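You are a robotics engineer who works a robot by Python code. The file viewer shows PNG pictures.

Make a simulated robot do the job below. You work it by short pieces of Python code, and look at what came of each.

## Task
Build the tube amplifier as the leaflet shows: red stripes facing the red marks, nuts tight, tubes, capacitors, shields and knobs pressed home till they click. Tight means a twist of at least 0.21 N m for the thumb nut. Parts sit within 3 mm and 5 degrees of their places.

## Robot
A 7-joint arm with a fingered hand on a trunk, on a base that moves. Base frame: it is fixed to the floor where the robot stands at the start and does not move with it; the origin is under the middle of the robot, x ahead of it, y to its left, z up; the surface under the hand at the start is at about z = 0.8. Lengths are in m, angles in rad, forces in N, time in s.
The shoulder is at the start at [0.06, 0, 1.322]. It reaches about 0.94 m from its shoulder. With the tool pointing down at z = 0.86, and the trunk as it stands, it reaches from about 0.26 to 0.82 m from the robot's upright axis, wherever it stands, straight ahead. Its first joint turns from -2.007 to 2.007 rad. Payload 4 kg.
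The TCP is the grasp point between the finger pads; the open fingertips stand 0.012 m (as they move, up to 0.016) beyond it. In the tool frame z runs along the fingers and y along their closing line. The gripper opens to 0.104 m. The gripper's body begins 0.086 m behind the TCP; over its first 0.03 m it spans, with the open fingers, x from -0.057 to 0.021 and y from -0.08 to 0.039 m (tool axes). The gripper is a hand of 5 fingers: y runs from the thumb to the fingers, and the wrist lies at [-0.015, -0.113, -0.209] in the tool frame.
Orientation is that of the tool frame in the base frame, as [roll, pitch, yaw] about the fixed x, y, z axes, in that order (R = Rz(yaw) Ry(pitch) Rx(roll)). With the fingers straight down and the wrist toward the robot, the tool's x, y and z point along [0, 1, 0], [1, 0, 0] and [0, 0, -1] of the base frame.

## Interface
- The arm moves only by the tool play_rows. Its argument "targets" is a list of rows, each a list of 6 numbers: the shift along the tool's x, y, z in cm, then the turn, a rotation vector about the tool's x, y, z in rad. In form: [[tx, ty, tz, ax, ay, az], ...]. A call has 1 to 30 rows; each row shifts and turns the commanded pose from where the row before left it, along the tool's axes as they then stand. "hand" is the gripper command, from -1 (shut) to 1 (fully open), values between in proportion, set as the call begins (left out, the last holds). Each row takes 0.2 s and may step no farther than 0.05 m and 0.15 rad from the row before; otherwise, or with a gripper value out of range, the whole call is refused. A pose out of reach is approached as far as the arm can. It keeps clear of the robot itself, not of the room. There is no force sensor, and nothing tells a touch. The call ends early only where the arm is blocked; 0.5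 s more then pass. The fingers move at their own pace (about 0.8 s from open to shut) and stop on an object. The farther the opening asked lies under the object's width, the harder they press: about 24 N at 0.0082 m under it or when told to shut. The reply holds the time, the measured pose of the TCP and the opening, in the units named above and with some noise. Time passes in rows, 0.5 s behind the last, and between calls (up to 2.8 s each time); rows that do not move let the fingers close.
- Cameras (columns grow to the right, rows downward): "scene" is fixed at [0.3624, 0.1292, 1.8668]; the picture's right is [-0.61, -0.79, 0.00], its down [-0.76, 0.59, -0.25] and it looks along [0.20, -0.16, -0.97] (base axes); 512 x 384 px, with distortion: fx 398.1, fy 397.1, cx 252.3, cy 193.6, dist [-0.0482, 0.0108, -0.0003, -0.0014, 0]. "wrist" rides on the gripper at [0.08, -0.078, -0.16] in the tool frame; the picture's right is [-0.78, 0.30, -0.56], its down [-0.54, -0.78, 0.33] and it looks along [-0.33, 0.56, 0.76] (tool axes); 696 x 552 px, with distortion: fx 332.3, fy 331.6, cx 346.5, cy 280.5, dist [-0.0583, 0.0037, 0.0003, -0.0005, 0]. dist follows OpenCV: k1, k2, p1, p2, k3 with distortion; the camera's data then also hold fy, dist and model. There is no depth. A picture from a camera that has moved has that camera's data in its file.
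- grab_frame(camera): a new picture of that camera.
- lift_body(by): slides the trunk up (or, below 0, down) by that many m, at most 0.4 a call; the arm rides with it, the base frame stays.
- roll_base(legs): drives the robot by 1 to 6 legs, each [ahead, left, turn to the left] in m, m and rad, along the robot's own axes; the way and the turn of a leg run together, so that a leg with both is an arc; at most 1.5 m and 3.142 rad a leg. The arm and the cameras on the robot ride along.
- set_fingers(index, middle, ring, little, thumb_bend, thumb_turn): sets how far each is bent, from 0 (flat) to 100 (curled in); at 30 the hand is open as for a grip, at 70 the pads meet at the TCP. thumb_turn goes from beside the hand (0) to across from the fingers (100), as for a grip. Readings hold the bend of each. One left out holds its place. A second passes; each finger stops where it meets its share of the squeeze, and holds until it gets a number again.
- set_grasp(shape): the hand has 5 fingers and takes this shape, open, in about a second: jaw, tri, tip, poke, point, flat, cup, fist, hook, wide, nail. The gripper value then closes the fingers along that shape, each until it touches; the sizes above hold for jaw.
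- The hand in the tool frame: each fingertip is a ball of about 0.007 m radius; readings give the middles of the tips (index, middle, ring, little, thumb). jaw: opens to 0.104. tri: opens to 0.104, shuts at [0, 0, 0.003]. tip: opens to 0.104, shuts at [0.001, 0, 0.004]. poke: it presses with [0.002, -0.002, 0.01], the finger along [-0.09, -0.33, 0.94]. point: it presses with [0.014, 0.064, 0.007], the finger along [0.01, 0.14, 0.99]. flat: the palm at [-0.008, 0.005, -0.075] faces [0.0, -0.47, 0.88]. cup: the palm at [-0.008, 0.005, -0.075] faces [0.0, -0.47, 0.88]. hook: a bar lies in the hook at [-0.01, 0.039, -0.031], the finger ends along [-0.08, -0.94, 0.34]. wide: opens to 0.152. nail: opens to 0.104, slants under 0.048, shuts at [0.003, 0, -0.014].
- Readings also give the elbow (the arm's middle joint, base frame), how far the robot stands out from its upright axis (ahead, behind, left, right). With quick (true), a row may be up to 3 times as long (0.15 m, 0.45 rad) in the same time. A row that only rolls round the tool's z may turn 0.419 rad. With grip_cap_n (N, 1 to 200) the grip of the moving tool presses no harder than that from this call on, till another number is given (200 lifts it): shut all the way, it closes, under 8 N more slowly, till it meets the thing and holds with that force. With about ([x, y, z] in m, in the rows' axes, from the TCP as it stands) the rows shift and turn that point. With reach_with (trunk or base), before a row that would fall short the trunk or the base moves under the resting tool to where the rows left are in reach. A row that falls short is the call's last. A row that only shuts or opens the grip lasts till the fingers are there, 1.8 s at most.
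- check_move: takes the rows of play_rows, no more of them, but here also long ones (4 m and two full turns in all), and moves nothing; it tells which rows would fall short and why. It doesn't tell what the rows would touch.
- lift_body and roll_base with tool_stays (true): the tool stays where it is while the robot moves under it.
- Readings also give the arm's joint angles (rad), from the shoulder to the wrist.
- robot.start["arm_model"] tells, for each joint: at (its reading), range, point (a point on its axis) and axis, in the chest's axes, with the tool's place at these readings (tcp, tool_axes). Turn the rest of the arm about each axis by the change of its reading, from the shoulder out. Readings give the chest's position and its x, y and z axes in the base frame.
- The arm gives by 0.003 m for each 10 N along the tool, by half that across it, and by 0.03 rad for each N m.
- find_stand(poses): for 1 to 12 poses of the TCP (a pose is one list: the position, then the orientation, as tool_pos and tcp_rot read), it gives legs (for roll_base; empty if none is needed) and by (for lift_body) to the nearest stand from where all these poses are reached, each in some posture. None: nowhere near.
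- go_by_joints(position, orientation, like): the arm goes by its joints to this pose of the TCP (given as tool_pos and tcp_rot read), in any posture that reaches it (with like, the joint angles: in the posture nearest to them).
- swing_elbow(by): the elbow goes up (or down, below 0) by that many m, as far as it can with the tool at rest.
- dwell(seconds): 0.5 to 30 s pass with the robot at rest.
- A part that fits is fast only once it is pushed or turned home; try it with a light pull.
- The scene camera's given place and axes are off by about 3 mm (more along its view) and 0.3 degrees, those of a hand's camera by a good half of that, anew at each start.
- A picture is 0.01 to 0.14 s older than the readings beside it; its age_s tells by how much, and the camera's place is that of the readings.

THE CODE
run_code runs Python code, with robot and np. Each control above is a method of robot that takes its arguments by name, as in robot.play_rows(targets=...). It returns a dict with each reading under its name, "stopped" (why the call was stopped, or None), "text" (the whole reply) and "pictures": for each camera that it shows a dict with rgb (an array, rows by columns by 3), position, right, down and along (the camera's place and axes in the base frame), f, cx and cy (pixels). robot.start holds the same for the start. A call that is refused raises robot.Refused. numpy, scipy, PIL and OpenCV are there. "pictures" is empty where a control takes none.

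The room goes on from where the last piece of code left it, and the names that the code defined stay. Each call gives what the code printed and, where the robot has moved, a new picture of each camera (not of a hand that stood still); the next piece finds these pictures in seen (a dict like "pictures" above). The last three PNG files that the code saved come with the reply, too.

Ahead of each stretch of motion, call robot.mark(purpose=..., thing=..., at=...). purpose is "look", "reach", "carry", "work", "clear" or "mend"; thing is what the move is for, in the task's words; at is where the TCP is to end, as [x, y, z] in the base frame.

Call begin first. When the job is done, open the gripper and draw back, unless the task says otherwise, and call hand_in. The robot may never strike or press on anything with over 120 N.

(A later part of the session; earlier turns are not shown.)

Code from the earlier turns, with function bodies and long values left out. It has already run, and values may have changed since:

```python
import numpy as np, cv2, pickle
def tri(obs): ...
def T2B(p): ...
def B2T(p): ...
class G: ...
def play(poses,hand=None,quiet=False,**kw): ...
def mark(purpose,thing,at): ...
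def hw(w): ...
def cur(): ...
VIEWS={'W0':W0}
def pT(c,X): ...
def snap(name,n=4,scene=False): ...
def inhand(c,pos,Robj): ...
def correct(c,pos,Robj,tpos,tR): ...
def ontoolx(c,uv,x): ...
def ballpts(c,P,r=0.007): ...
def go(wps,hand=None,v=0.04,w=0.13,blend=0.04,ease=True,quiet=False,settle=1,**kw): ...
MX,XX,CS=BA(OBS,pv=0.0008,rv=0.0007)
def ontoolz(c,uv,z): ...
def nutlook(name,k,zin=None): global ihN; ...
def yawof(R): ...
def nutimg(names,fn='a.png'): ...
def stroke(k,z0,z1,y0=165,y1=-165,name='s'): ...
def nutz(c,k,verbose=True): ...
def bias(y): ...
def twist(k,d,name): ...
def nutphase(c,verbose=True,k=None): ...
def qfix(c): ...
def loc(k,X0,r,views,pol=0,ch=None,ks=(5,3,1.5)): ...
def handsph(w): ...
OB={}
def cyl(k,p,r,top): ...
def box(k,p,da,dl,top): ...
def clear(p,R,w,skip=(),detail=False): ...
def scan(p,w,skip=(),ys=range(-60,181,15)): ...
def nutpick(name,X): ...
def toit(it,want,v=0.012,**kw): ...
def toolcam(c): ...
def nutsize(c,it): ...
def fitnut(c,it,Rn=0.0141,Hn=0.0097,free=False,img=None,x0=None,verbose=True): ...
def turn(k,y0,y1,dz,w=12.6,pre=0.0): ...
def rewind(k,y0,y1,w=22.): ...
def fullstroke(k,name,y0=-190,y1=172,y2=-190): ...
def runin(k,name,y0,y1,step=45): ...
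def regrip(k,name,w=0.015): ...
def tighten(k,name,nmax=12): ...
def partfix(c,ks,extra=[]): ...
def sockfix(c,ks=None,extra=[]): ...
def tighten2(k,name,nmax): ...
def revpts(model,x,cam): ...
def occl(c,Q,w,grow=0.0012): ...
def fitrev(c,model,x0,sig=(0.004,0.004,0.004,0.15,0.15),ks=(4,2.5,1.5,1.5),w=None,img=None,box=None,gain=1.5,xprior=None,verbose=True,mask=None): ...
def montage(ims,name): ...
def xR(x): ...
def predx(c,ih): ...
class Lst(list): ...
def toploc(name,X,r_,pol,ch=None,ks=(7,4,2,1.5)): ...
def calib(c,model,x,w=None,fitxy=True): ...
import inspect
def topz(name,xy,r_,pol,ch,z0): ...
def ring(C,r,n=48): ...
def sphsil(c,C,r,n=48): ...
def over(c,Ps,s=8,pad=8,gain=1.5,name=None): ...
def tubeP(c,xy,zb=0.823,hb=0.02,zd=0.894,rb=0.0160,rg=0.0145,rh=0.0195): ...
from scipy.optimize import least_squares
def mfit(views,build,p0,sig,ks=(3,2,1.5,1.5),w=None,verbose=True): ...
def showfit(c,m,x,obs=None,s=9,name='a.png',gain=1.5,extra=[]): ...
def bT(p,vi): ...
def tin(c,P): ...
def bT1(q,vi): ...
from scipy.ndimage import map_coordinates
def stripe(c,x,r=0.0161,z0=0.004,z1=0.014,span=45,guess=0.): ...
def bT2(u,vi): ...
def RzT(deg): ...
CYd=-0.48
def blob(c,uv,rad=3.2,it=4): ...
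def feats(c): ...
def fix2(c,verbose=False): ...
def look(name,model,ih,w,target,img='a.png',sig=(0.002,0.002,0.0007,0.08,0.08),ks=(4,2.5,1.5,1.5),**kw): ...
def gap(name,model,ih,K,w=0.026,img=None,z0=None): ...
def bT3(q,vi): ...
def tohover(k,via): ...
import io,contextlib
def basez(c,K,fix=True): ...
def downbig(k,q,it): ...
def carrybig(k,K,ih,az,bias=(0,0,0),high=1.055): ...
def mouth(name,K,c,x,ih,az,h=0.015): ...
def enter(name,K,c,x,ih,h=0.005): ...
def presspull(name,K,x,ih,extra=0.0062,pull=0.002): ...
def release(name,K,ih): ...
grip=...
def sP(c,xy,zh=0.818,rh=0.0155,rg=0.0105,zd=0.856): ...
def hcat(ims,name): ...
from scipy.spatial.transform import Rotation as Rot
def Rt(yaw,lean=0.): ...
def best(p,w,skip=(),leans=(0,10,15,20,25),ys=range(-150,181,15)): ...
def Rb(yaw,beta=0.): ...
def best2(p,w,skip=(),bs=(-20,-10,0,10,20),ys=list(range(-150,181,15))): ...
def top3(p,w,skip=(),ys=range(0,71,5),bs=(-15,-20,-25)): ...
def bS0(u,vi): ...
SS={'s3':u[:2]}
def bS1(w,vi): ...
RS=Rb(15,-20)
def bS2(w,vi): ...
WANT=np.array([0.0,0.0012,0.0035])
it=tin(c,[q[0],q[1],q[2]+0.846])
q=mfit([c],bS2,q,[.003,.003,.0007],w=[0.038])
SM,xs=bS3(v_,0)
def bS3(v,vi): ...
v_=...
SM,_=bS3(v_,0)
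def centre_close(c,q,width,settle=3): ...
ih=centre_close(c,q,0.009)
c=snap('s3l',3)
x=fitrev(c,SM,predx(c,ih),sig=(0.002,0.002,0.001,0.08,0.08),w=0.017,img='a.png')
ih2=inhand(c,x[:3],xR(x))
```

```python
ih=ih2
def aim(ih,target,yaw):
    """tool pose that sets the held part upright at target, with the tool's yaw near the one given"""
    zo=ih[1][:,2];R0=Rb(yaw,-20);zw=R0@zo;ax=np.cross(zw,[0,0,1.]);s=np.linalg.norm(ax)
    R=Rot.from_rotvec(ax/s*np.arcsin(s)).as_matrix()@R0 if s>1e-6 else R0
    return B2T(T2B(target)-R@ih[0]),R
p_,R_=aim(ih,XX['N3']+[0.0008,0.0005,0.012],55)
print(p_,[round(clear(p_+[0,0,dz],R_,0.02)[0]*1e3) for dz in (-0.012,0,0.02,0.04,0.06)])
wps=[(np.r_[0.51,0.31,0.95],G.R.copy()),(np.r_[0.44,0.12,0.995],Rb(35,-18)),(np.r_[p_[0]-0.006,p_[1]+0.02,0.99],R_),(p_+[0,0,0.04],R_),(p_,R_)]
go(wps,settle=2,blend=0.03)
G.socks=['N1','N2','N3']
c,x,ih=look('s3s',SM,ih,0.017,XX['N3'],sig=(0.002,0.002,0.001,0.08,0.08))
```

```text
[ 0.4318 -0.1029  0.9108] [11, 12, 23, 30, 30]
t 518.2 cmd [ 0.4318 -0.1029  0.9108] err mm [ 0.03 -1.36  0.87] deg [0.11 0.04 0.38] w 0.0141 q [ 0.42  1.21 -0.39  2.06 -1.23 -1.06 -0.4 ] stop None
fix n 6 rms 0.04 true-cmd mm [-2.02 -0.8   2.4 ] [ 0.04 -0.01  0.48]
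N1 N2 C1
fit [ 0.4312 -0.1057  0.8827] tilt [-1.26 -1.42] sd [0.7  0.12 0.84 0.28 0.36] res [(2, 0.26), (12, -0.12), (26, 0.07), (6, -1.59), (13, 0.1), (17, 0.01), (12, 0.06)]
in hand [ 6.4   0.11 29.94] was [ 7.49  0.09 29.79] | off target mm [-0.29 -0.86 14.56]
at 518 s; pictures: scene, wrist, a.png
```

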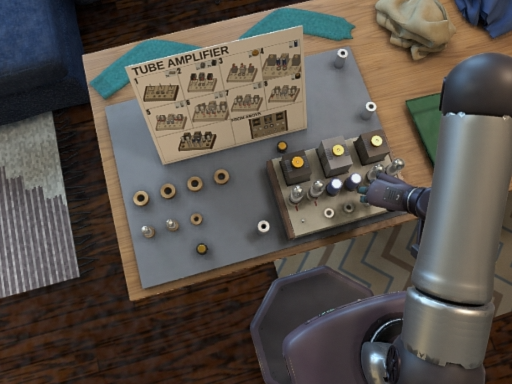

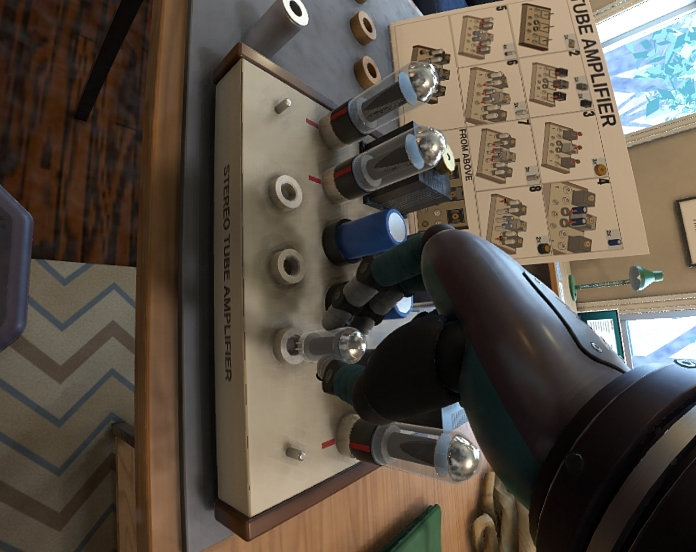

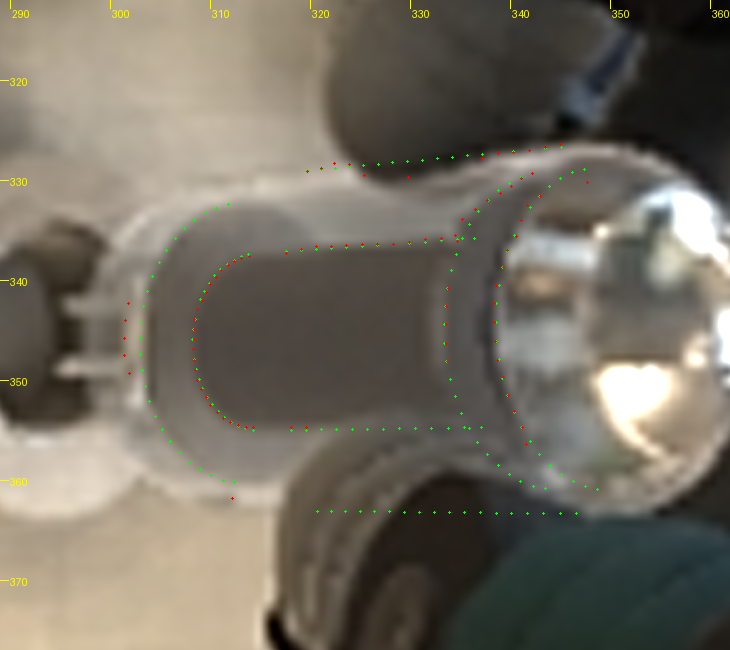

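```python
def red(c):
    r=c['rgb'].astype(np.float32);return (r[...,0]-r[...,1])/(r.sum(2)+30)
def markuv(c,P):
    """outer end centre of a red mark whose end is near P"""
    Rd=red(c);P=np.array(P,float);e=np.array([np.cos(np.radians(CYd)),np.sin(np.radians(CYd)),0]);n=np.array([-e[1],e[0],0])
    def S(Q): uv=pT(c,Q.reshape(-1,3));return map_coordinates(Rd,[uv[:,1],uv[:,0]],order=1,cval=np.nan).reshape(Q.shape[:-1])
    def cross(t,pr,h,up):
        i=np.argmax(pr>h) if up else len(pr)-1-np.argmax(pr[::-1]>h);j=i-1 if up else i+1
        if j<0 or j>=len(pr): return None
        return t[j]+(h-pr[j])/(pr[i]-pr[j])*(t[i]-t[j])
    for _ in range(2):
        t=np.arange(-0.006,0.00601,0.0001);s=np.linspace(0.003,0.008,6)
        pr=S(P+s[:,None,None]*e+t[None,:,None]*n).mean(0)
        if not np.isfinite(pr).all() or pr.max()-pr.min()<0.12: return None
        h=(pr.max()+np.median(np.r_[pr[:10],pr[-10:]]))/2;a,b=cross(t,pr,h,1),cross(t,pr,h,0)
        if a is None or b is None or not 0.003<b-a<0.0055: return None
        P=P+n*(a+b)/2
        t=np.arange(-0.005,0.006,0.0001);s=np.linspace(-0.0008,0.0008,3)
        pr=S(P+s[:,None,None]*n+t[None,:,None]*e).mean(0)
        if not np.isfinite(pr).all(): return None
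        a=cross(t,pr,(pr[-15:].mean()+pr[:10].mean())/2,1)
        if a is None: return None
        P=P+e*a
    return pT(c,P)[0]
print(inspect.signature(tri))
with contextlib.redirect_stdout(io.StringIO()):
    FV={}
    for n_,pins in (('ca4',['O3','O4','O1']),('ca11',['O3','O4']),('cb4',['O1','O2','O3']),('cb9',['O1','O2','O3']),('p5',['O2','O3']),('P3s',['O3','O4']),('P2s',['O4']),('P2u',['O4']),('P1s',[]),('P1u',[])):
        G.pins=pins;FV[n_]=fix2(VIEWS[n_])
G.pins=[]
def tri2(obs):
    P0=None
    A=np.zeros((3,3));b=np.zeros(3)
    f=lambda P:np.concatenate([pT(c_,P)[0]-uv for c_,uv in obs])
    s=least_squares(f,tri2.g,loss='soft_l1',f_scale=0.2,x_scale=1e-3);return s.x,np.sqrt(np.mean(s.fun**2))
MK={}
for k in ['O1','O2','O3','O4']:
    g=np.r_[XX[k][0]-0.031,XX[k][1]+0.0003,0.8585];obs=[(v,markuv(v,g)) for v in FV.values()];obs=[o for o in obs if o[1] is not None]
    tri2.g=g;MK[k],e=tri2(obs);print(k,len(obs),np.round(MK[k],4),round(e,2),np.round((MK[k]-XX[k])*1e3,2))
```

```text
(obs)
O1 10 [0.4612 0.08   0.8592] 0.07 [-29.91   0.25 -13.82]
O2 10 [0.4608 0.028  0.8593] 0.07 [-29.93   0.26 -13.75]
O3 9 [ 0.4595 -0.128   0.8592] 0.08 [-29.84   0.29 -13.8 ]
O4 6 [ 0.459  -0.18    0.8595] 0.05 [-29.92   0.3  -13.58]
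at 518 s; pictures: none, as the robot has not moved
```

```python
_feats0=feats
def feats(c):
    fe,nm=_feats0(c)
    for k,P in MK.items():
        uv0=pT(c,P)[0]
        if not(15<uv0[0]<680 and 15<uv0[1]<537): continue
        uv=markuv(c,P)
        if uv is not None and np.linalg.norm(uv-uv0)<4: fe+=[(P,uv)]*2;nm+=['m'+k]*2
    return fe,nm
c=fix2(VIEWS['s3s'],True);x=fitrev(c,SM,predx(c,ih),sig=(0.002,0.002,0.001,0.08,0.08),w=0.017);print((x[:3]-XX['N3'])*1e3);ih=inhand(c,x[:3],xR(x))
over(c,[ring(XX['N3'],0.0122),ring(XX['N3'],0.0065),ring(x[:3],0.0102),ring(x[:3]+xR(x)@[0,0,-0.007],0.006)],14,name='b.png');
def grippt(ih,h=0.0273): return (ih[0]+ih[1][:,2]*h)*1e3
print(grippt(ih))
```

```text
fix n 12 rms 0.09 true-cmd mm [-1.84 -0.67  1.97] [ 0.09 -0.16  0.44]
{'N1': (np.float64(-0.11), np.float64(-0.02)), 'N2': (np.float64(-0.07), np.float64(0.11)), 'C1': (np.float64(0.11), np.float64(-0.1)), 'mO1': (np.float64(0.2), np.float64(0.06)), 'mO2': (np.float64(-0.05), np.float64(-0.01)), 'mO4': (np.float64(0.02), np.float64(-0.04))}
fit [ 0.4315 -0.1055  0.8822] tilt [-1.22 -1.59] sd [0.7  0.12 0.84 0.27 0.36] res [(2, 0.27), (12, -0.13), (26, 0.06), (6, -1.6), (13, 0.1), (17, 0.02), (13, 0.06)]
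[-0.0056 -0.7206 14.1117]
[-0.4088 -0.5689  3.5327]
at 518 s; pictures: b.png
```

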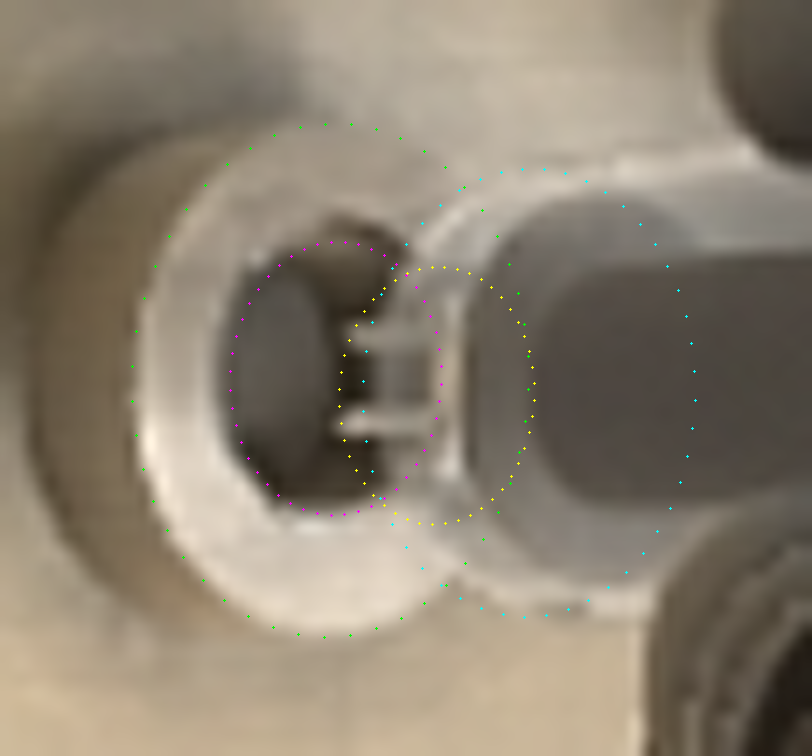

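```python
SIG=(0.002,0.002,0.001,0.08,0.08)
def small_in(name,K,c,x,ih):
    p_,R_=correct(c,x[:3],xR(x),XX[K]+[0,0,0.0085],np.eye(3))
    go([(np.r_[p_[:2],p_[2]+0.4*(cur()[2]-p_[2])],R_),(p_,R_)],v=0.004,settle=1,blend=0.001,quiet=True)
    c,x,ih=look(name+'m',SM,ih,0.017,XX[K],sig=SIG);print('grip pt',grippt(ih))
    off=np.linalg.norm((x[:3]-XX[K])[:2])
    if off>0.0016: print('too far off');return c,x,ih
    mark('work','small tube',np.r_[cur()[:2],0.895])
    p_,R_=correct(c,x[:3],xR(x),XX[K]+[0,0,0.003],np.eye(3))
    go([(np.r_[p_[:2],cur()[2]-0.0005],R_),(p_,R_)],v=0.003,settle=0,blend=0.0005,quiet=True)
    return gap(name+'e',SM,ih,XX[K],w=0.017,img='b.png')
c,x,ih=small_in('s3','N3',c,x,ih)
```

```text
fix n 12 rms 0.09 true-cmd mm [-0.82  0.25  1.15] [-0.1  -0.09  0.64]
N1 N2 C1 mO1 mO2 mO4
fit [ 0.4325 -0.104   0.8757] tilt [-0.4  -0.01] sd [0.68 0.12 0.86 0.28 0.37] res [(2, 0.27), (12, -0.12), (26, 0.06), (5, -1.36), (10, -0.07), (16, 0.06), (10, 0.14)]
in hand [ 6.31  0.15 30.02] was [ 6.39  0.12 29.96] | off target mm [1.01 0.84 7.62]
grip pt [-0.3945 -0.4798  3.5622]
gap free 2.53 onaxis 2.30 off [-0.27 -0.45] tilt [ 0.2 -0.1] | cmd z 0.9006 tool z 0.9012 give 0.57 lat [-1.3 -0.2] inhand z 29.96
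at 520 s; pictures: scene, wrist, a.png, b.png
```

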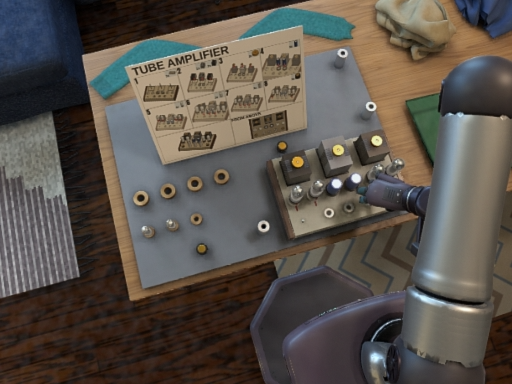

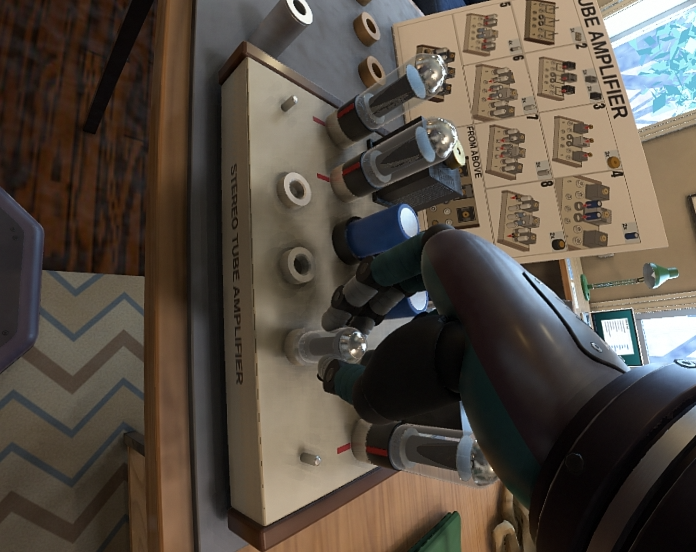

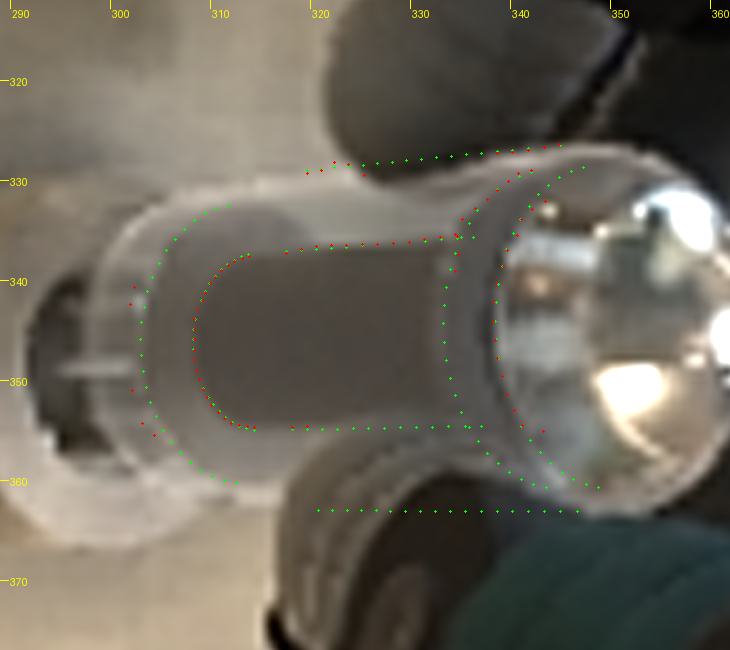

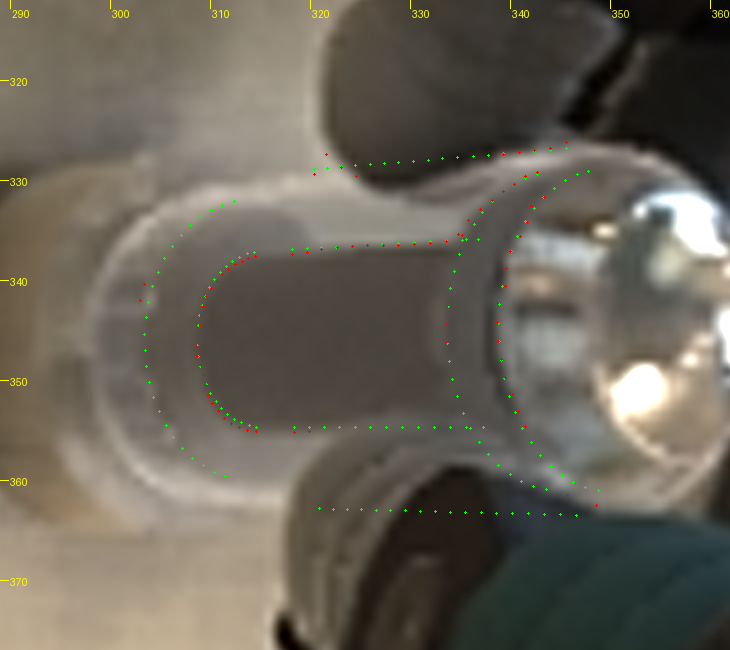

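```python
for i,dz in enumerate((0.0045,0.0025)):
    go([(cur()+[0.0001,0.0002,-dz],None)],v=0.004,settle=0,ease=False,quiet=True)
    c,x,ih=gap('s3p%d'%i,SM,ih,XX['N3'],w=0.017,img='b.png');print(G.r['gripper_width'])
```

```text
gap free -0.06 onaxis 0.20 off [ 0.19 -0.08] tilt [-0.3  0.2] | cmd z 0.8961 tool z 0.8985 give 2.37 lat [-1.1  0.3] inhand z 29.95
0.015
gap free -0.15 onaxis 0.35 off [ 0.38 -0.07] tilt [-0.4  0.1] | cmd z 0.8936 tool z 0.8982 give 4.55 lat [-1.1 -0. ] inhand z 29.71
0.0151
at 522 s; pictures: scene, wrist, b.png
```

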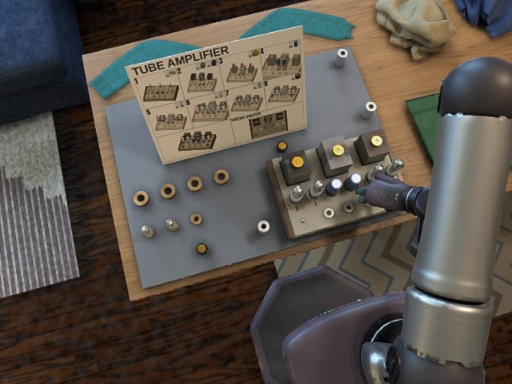

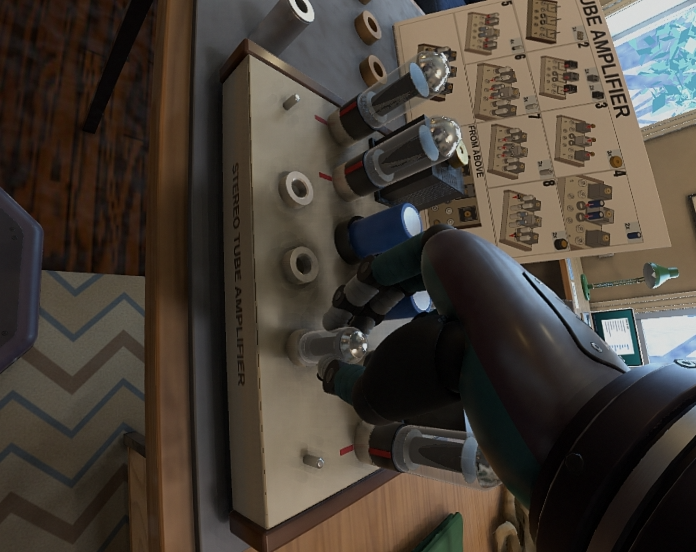

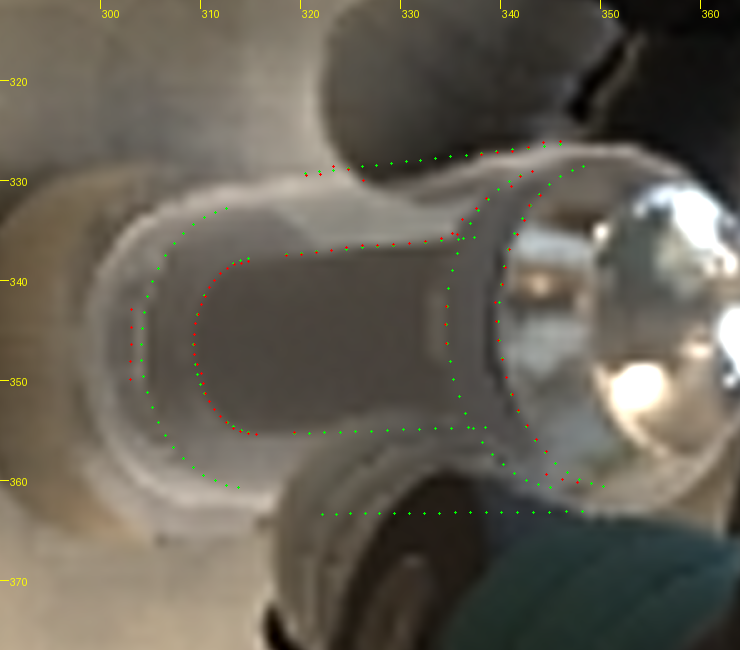

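```python
go([(cur()+[0,0,-0.0014],None)],v=0.004,settle=0,ease=False,quiet=True)
c,x,ih=gap('s3p2',SM,ih,XX['N3'],w=0.017)
tz=B2T(c['tool'][0])[2]
go([(np.r_[cur()[:2],tz+0.0025],None)],v=0.005,settle=0,ease=False,quiet=True)
c,x,ih=gap('s3u',SM,ih,XX['N3'],w=0.017,img='b.png')
```

```text
gap free -0.27 onaxis 0.28 off [ 0.42 -0.09] tilt [-0.5  0.1] | cmd z 0.8922 tool z 0.8978 give 5.62 lat [-1.2  0.2] inhand z 29.55
gap free 0.75 onaxis 0.17 off [-0.46 -0.04] tilt [-0.2 -0.2] | cmd z 0.9003 tool z 0.8990 give -1.35 lat [-1.3 -0.1] inhand z 29.52
at 523 s; pictures: scene, wrist, b.png
```

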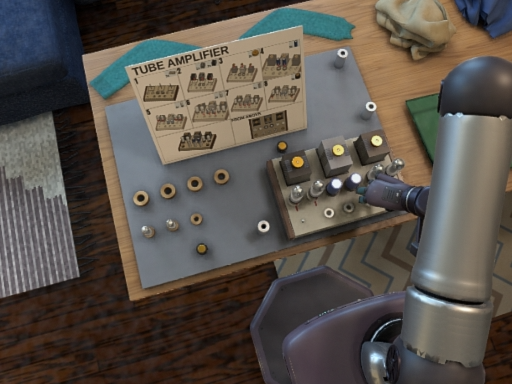

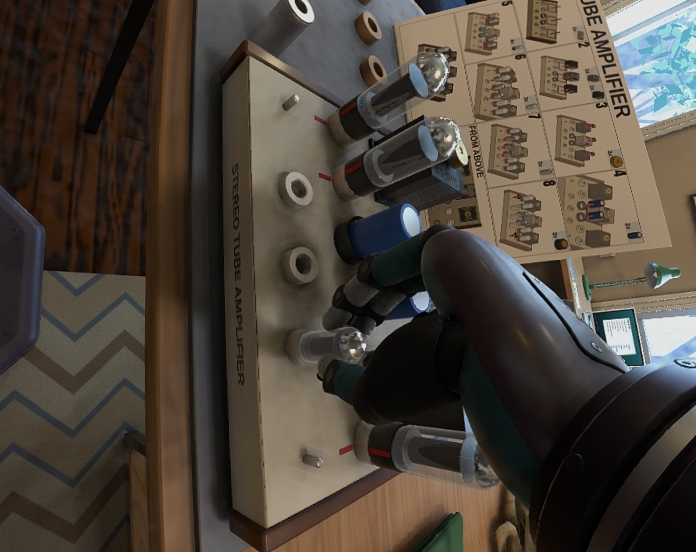

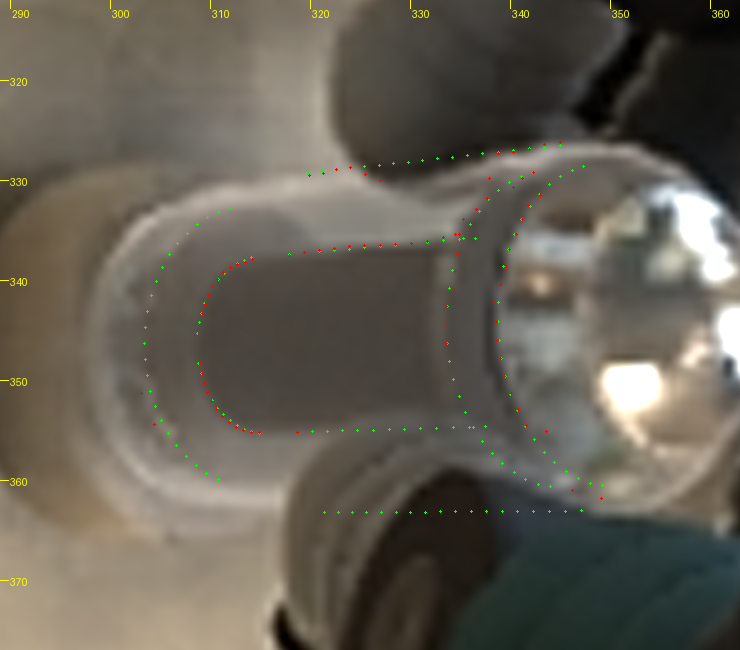

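```python
cyl('SN3',XX['N3'],0.0105,0.914);G.socks=['N1','N2']
def small_next(name,K,ih,k):
    p0=cur();mark('clear','small tube',np.r_[p0[:2],0.97]);grip(hw(0.031))
    c,x,_=gap(name+'r',SM,ih,XX[K],w=0.031)
    if k is None: return
    mark('reach','small tube',np.r_[SS[k],0.849])
    s=SS[k]+[0.002,0]
    go([(np.r_[p0[:2],0.95],G.R.copy()),(np.r_[p0[0]-0.005,p0[1]+0.04,0.99],G.R.copy()),(np.r_[0.46,0.20,0.985],Rb(30,-20)),(np.r_[s[0],s[1]-0.02,0.94],RS),(np.r_[s,0.905],RS),(np.r_[s,0.88],RS)],settle=2,blend=0.025)
    c=snap(k+'h',3);q=mfit([c],bS2,[*SS[k],0.001],[.003,.003,.001],w=[0.031],ks=(4,2.5,1.5,1.5));showfit(c,*bS2(q,0),s=8)
    it=tin(c,[q[0],q[1],q[2]+0.846]);print(q,it*1e3);return q,it
for k in ('s2','s1'):
    q=mfit([VIEWS['s3h'],VIEWS['s3g'],VIEWS['s3l']],bS2,[*SS[k],0.002],[.003,.003,.0005],ks=(4,2.5,1.5),verbose=False);print(k,q)
q,it=small_next('s3','N3',ih,'s2')
```

```text
s2 [0.5201 0.4056 0.0084]
s1 [0.5238 0.4682 0.0023]
t 524.2 cmd [ 0.4318 -0.1035  0.9003] err mm [-0.26 -1.59  1.02] deg [ 0.19 -0.08  0.4 ] w 0.0332 q [ 0.42  1.24 -0.39  2.02 -1.27 -1.05 -0.35] stop None
gap free 2.10 onaxis -0.04 off [-1.66  0.03] tilt [-0.1 -0.4] | cmd z 0.9003 tool z 0.9011 give 0.76 lat [-0.6 -0.7] inhand z 29.78
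t 528.4 cmd [0.5261 0.4045 0.88  ] err mm [-2.89  2.18  2.95] deg [-0.21  0.03  0.37] w 0.0332 q [-0.94  1.29  0.03  1.48  1.53 -0.65 -1.1 ] stop None
res [(26, -0.02, 0.14), (25, -0.07, 0.1), (16, 0.08, 0.12), (16, 0.03, 0.09)]
[0.5246 0.4059 0.0023] [10.9246  1.1799 32.911 ]
at 528 s; pictures: scene, wrist, a.png
```

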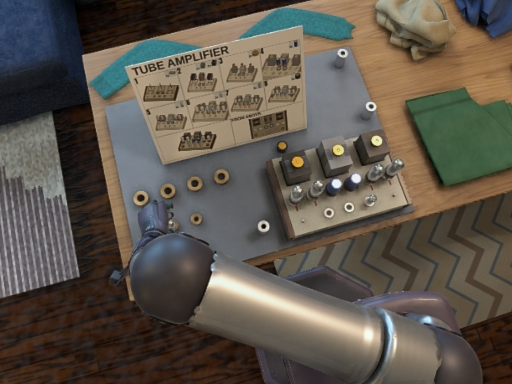

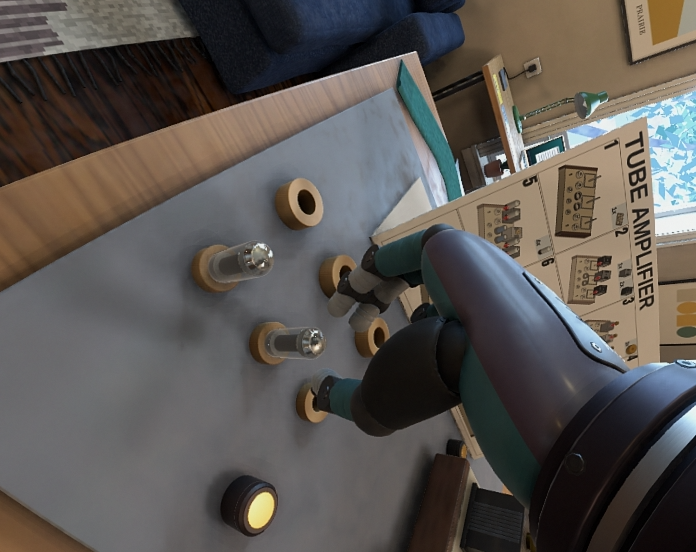

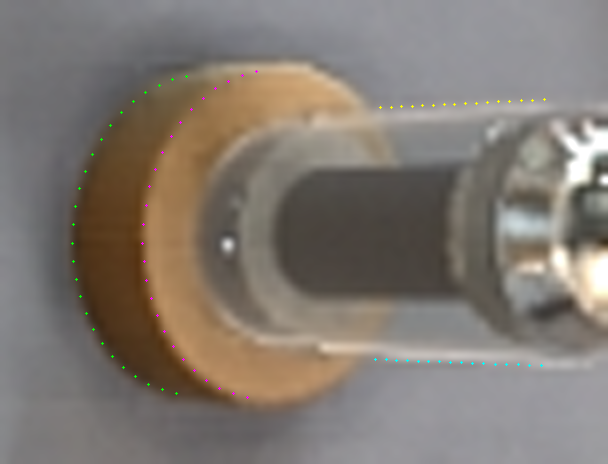

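```python
def small_down(k,q,it,pre=(-0.0005,0.001,0)):
    toit(it,WANT+np.array(pre),settle=2)
    c=snap(k+'g',3);q=mfit([c],bS2,q,[.003,.003,.0007],w=[0.032]);print(q,tin(c,[q[0],q[1],q[2]+0.846])*1e3)
    x=fitrev(c,SM,np.r_[q[:2],0.8187+q[2],0,0],sig=(0.001,0.001,0.0003,0.08,0.08),w=0.032,img='a.png');return c,q
c,q=small_down('s2',q,it)
```

```text
t 529.8 cmd [0.5249 0.4049 0.8485] err mm [-1.81 -0.46  0.97] deg [-0.11  0.1   0.44] w 0.0332 q [-0.96  1.37  0.01  1.43  1.52 -0.63 -1.06] stop None
res [(26, 0.01, 0.15), (26, -0.1, 0.15), (16, 0.14, 0.15), (16, 0.2, 0.2)]
[0.5245 0.4051 0.0015] [0.9971 1.5169 1.7282]
fit [0.5246 0.4051 0.8201] tilt [ 0.13 -0.04] sd [0.21 0.19 0.27 0.24 0.25] res [(13, -0.13), (13, -0.1), (26, -0.1), (23, 0.33), (24, -0.17), (17, 0.11), (18, 0.15), (18, 0.08)]
at 530 s; pictures: scene, wrist, a.png
```

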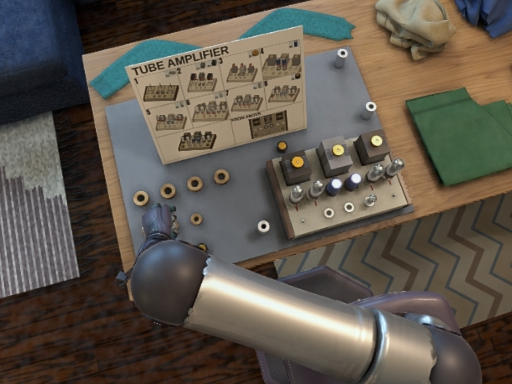

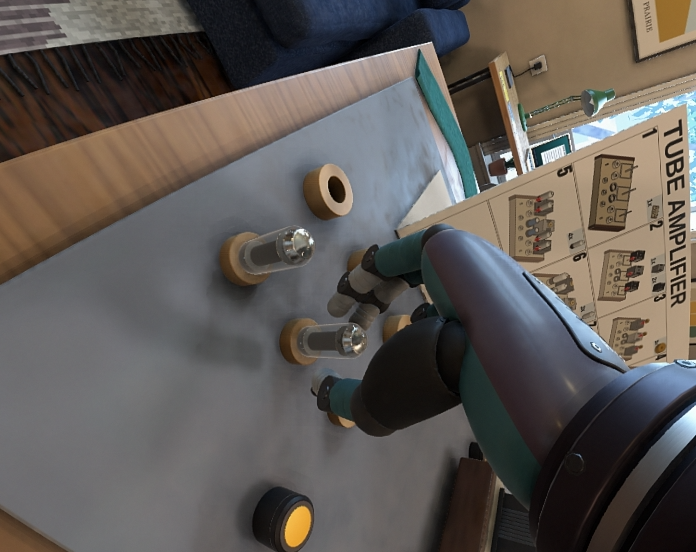

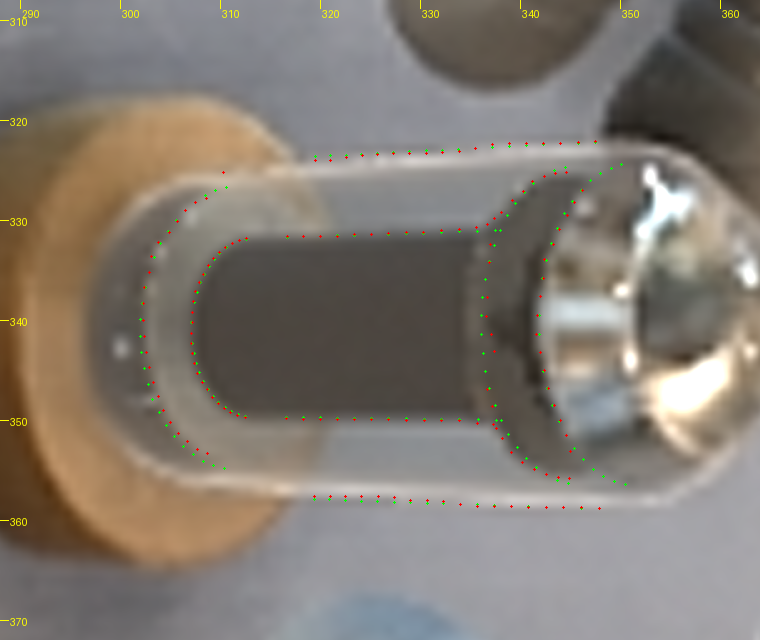

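```python
IHS=ih   # settled in-hand pose of the first small tube
def small_carry(k,K,c,q):
    ih=centre_close(c,q,0.009);del OB[k]
    mark('carry','small tube',np.r_[XX[K][:2],0.899])
    ih=IHS
    p_,R_=aim(ih,XX[K]+[0.0012,0.0005,0.0125],55);p0=cur()
    print([round(clear(p_+[0,0,dz],R_,0.02)[0]*1e3) for dz in (-0.012,0,0.02,0.04,0.06)])
    wps=[(p0+[0,0,0.03],G.R.copy()),(np.r_[p0[0]-0.015,p0[1]-0.03,0.95],G.R.copy()),(np.r_[0.44,0.15,0.995],Rb(38,-18)),(np.r_[p_[0]-0.006,p_[1]+0.015,0.99],R_),(p_+[0,0,0.04],R_),(p_,R_)]
    go(wps,settle=2,blend=0.02)
    c,x,ih=look(k+'s',SM,ih,0.017,XX[K],sig=(0.002,0.002,0.001,0.1,0.1),ks=(5,3,2,1.5));print('grip pt',grippt(ih));return c,x,ih
c,x,ih=small_carry('s2','N2',c,q)
```

```text
t 532.5 cmd [0.5248 0.4064 0.8498] err mm [-2.83 -0.72  1.21] deg [-0.1  -0.05  0.38] w 0.0159 q [-0.96  1.37  0.01  1.43  1.52 -0.64 -1.06] stop None
[13, 15, 22, 33, 49]
t 537.6 cmd [ 0.4327 -0.0481  0.9107] err mm [-0.74 -1.16  0.64] deg [0.07 0.03 0.52] w 0.0151 q [ 0.31  1.2  -0.35  2.14 -1.13 -1.04 -0.4 ] stop None
fix n 8 rms 0.01 true-cmd mm [-3.03 -1.55  1.33] [0.02 0.03 0.65]
N1 mO1 mO2 mO4
fit [ 0.4258 -0.0516  0.8815] tilt [-2.63  9.22] sd [0.63 0.14 0.88 0.35 0.55] res [(3, 0.74), (13, -0.18), (26, 0.33), (21, -0.22), (8, -0.09), (20, 0.01), (11, 0.39)]
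in hand [ 9.3  -3.23 29.27] was [ 6.1  -0.15 29.52] | off target mm [-6.19 -1.81 13.37]
grip pt [ 0.1068 -0.2344  3.7392]
at 538 s; pictures: scene, wrist, a.png
```

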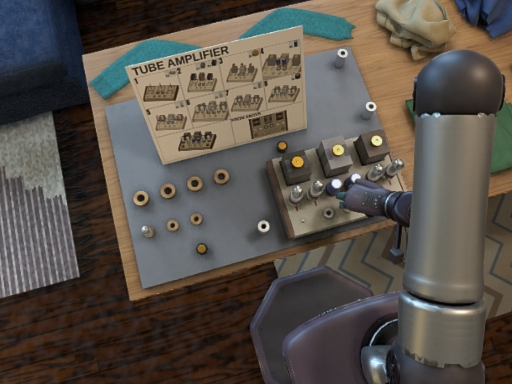

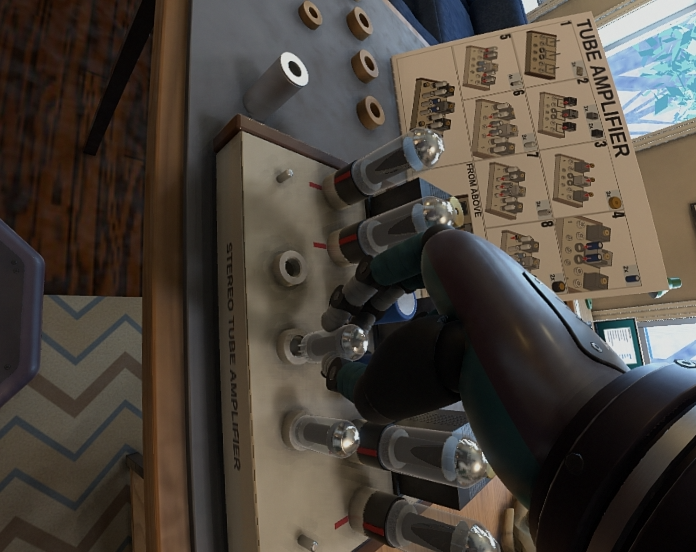

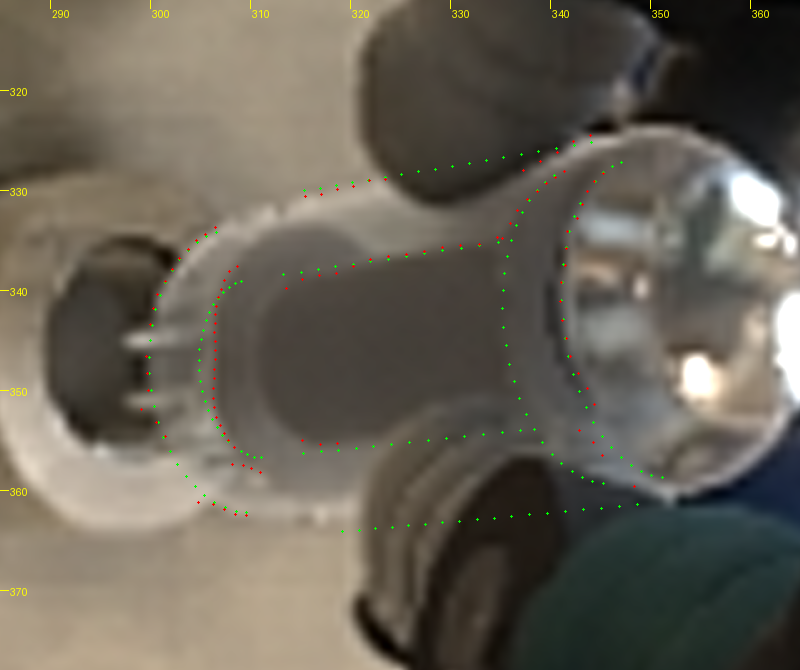

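```python
def sfit(c,ih,w=0.017,img='a.png'):
    """several starts; keeps the fit with the strongest anode edge"""
    best=None
    for dx in (-0.002,0,0.002):
        for dy in (-0.0015,0,0.0015):
            pos=ih[0]+[dx,dy,0];g=ih[0]+ih[1][:,2]*0.0273;z=(g-pos);z/=np.linalg.norm(z)
            ax=np.cross(ih[1][:,2],z);i2=(pos,Rot.from_rotvec(ax).as_matrix()@ih[1])
            x=fitrev(c,SM,predx(c,i2),sig=(0.002,0.002,0.001,0.1,0.1),w=w,ks=(2,1.5,1.5),verbose=False)
            sc=0;gr=c['rgb'].astype(np.float32).mean(2)
            for P,Pt,Pn,it_ in revpts(SM[:2],x,B2T(c['position'])):
                uv=pT(c,P);n=pT(c,Pn)-uv;n/=np.linalg.norm(n,axis=1,keepdims=True);S=lambda u:map_coordinates(gr,[u[:,1],u[:,0]],order=1)
                i_,o_=S(uv-1.5*n),S(uv+1.5*n);sc+=np.sum(((o_-i_)/(i_+10)/(i_+10)*60).clip(0,0.5)[~occl(c,P,w)])
            if best is None or sc>best[0]: best=(sc,x)
    x=fitrev(c,SM,best[1],sig=(0.002,0.002,0.001,0.1,0.1),w=w,ks=(1.5,1.2),img=img)
    ih2=inhand(c,x[:3],xR(x));print('in hand',np.round(ih2[0]*1e3,2),'grip pt',np.round(grippt(ih2),2));return x,ih2
x,ih=sfit(c,IHS);print((x[:3]-XX['N2'])*1e3)
```

```text
fit [ 0.4327 -0.0515  0.8824] tilt [-2.56 -6.93] sd [0.68 0.13 0.84 0.36 0.42] res [(13, -0.23), (26, 0.03), (2, -0.64), (6, 1.05), (9, -0.08), (8, 0.21)]
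in hand [ 3.6   0.74 29.62] grip pt [ 0.53 -0.61  2.52]
[ 0.7045 -1.6796 14.3088]
at 538 s; pictures: a.png
```

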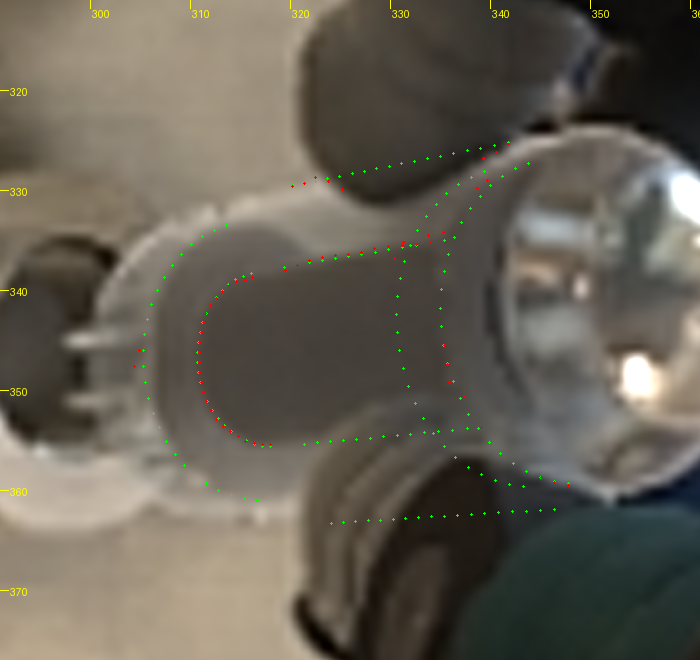

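```python
def escore(c,model,x,w):
    sc=0;gr=c['rgb'].astype(np.float32).mean(2);S=lambda u:map_coordinates(gr,[u[:,1],u[:,0]],order=1)
    for P,Pt,Pn,it_ in revpts(model,x,B2T(c['position'])):
        uv=pT(c,P);n=pT(c,Pn)-uv;n/=np.linalg.norm(n,axis=1,keepdims=True);i_,o_=S(uv-1.0*n),S(uv+1.0*n)
        g=it_[-1].get('pol',0)*(o_-i_)/(i_+o_+20);sc+=np.sum(g.clip(-0.05,0.12)[~occl(c,P,w)])
    return sc
def sfit(c,ih,w=0.017,img='a.png',wide=True):
    cands=[]
    for dx in ((-0.003,-0.0015,0,0.0015,0.003) if wide else (-0.001,0,0.001)):
      for dy in ((-0.002,0,0.002) if wide else (0,)):
        for dz in ((-0.002,0,0.002) if wide else (-0.001,0,0.001)):
            pos=ih[0]+[dx,dy,0];g=ih[0]+ih[1][:,2]*0.0273;z=(g-pos);z/=np.linalg.norm(z)
            ax=np.cross(ih[1][:,2],z);i2=(pos+z*dz,Rot.from_rotvec(ax).as_matrix()@ih[1])
            x=fitrev(c,SM,predx(c,i2),sig=(0.002,0.002,0.001,0.1,0.1),w=w,ks=(2,1.5),verbose=False)
            gp=grippt(inhand(c,x[:3],xR(x)))
            cands.append((escore(c,SM,x,w),x))
    cands.sort(key=lambda t:-t[0]);x=cands[0][1]
    # slide along the line of sight so that the axis runs through the pinch
    cam=B2T(c['position']);i2=inhand(c,x[:3],xR(x));ax=i2[1][:,2];g=i2[0]+ax*(0.0035-i2[0][2])/ax[2]
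    ray=c['tool'][1].T@(T2B(x[:3]+xR(x)[:,2]*0.02)-c['position']);ray/=np.linalg.norm(ray);eff=ray[0]-ax[0]*ray[2]/ax[2]
    t=(0.0-g[0])/eff*0.7;x=x.copy();x[:3]+=B2T(c['tool'][1]@ray)*t
    x=fitrev(c,SM,x,sig=(0.002,0.002,0.0005,0.1,0.1),w=w,ks=(1.5,1.2),img=img)
    ih2=inhand(c,x[:3],xR(x));print('scores',[round(s,1) for s,_ in cands[:40:8]],'slide',round(t*1e3,2),'in hand',np.round(ih2[0]*1e3,2),'grip pt',np.round(grippt(ih2),2));return x,ih2
x,ih=sfit(c,IHS);print((x[:3]-XX['N2'])*1e3)
over(c,[ring(XX['N2'],0.0122),ring(XX['N2'],0.0068),ring(x[:3],0.0102),ring(x[:3]+xR(x)@[0,0,-0.007],0.006)],14,name='b.png');
```

```text
fit [ 0.4257 -0.0516  0.8815] tilt [-2.77  9.51] sd [0.37 0.13 0.48 0.34 0.43] res [(3, 0.77), (13, -0.16), (18, 0.42), (21, -0.13), (8, -0.04), (18, 0.03), (10, 0.41)]
scores [np.float32(7.8), np.float32(6.8), np.float32(5.6), np.float32(5.3), np.float32(4.6)] slide 0.03 in hand [ 9.37 -3.34 29.27] grip pt [ 0.12 -0.21  3.77]
[-6.3128 -1.8564 13.3621]
at 538 s; pictures: a.png, b.png
```

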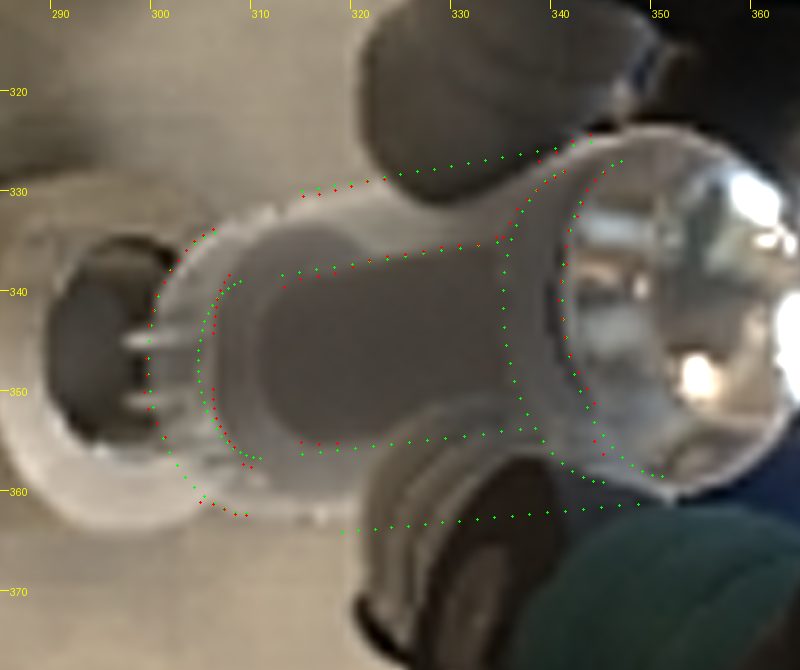

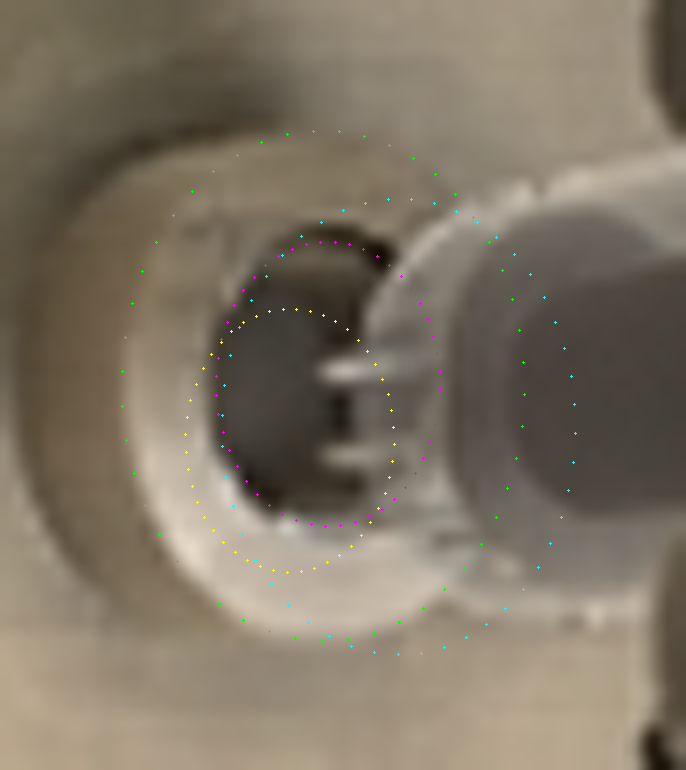

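```python
SM=[m for i,m in enumerate(SM) if i!=2]
def escore(c,model,x,w):
    sc=0;gr=c['rgb'].astype(np.float32).mean(2);S=lambda u:map_coordinates(gr,[u[:,1],u[:,0]],order=1)
    Ia=np.median(S(pT(c,x[:3]+np.outer(np.linspace(0.012,0.02,5),xR(x)[:,2]))))
    for P,Pt,Pn,it_ in revpts(model,x,B2T(c['position'])):
        uv=pT(c,P);n=pT(c,Pn)-uv;n/=np.linalg.norm(n,axis=1,keepdims=True);i_,o_=S(uv-1.2*n),S(uv+1.2*n)
        g=(it_[-1].get('pol',0)*(o_-i_)/(i_+o_+20)).clip(-0.05,0.12)
        if it_ is model[0] or it_ is model[1]: g=np.where(i_<Ia*1.12+2,2*g,-0.1)
        sc+=np.sum(g[~occl(c,P,w)])
    return sc
x,ih=sfit(c,IHS);print((x[:3]-XX['N2'])*1e3)
over(c,[ring(XX['N2'],0.0122),ring(XX['N2'],0.0068),ring(x[:3],0.0102),ring(x[:3]+xR(x)@[0,0,-0.007],0.006)],14,name='b.png');
```

```text
fit [ 0.4304 -0.0516  0.8836] tilt [-3.62  0.39] sd [0.39 0.12 0.48 0.3  0.31] res [(1, 0.6), (12, -0.1), (26, 0.02), (9, -0.09), (16, 0.09), (3, 0.34), (9, 0.21)]
scores [np.float32(8.3), np.float32(8.0), np.float32(7.8), np.float32(2.3), np.float32(1.3)] slide -0.03 in hand [ 5.04 -0.68 28.03] grip pt [-0.59  0.35  1.34]
[-1.5532 -1.8292 15.5338]
at 538 s; pictures: a.png, b.png
```

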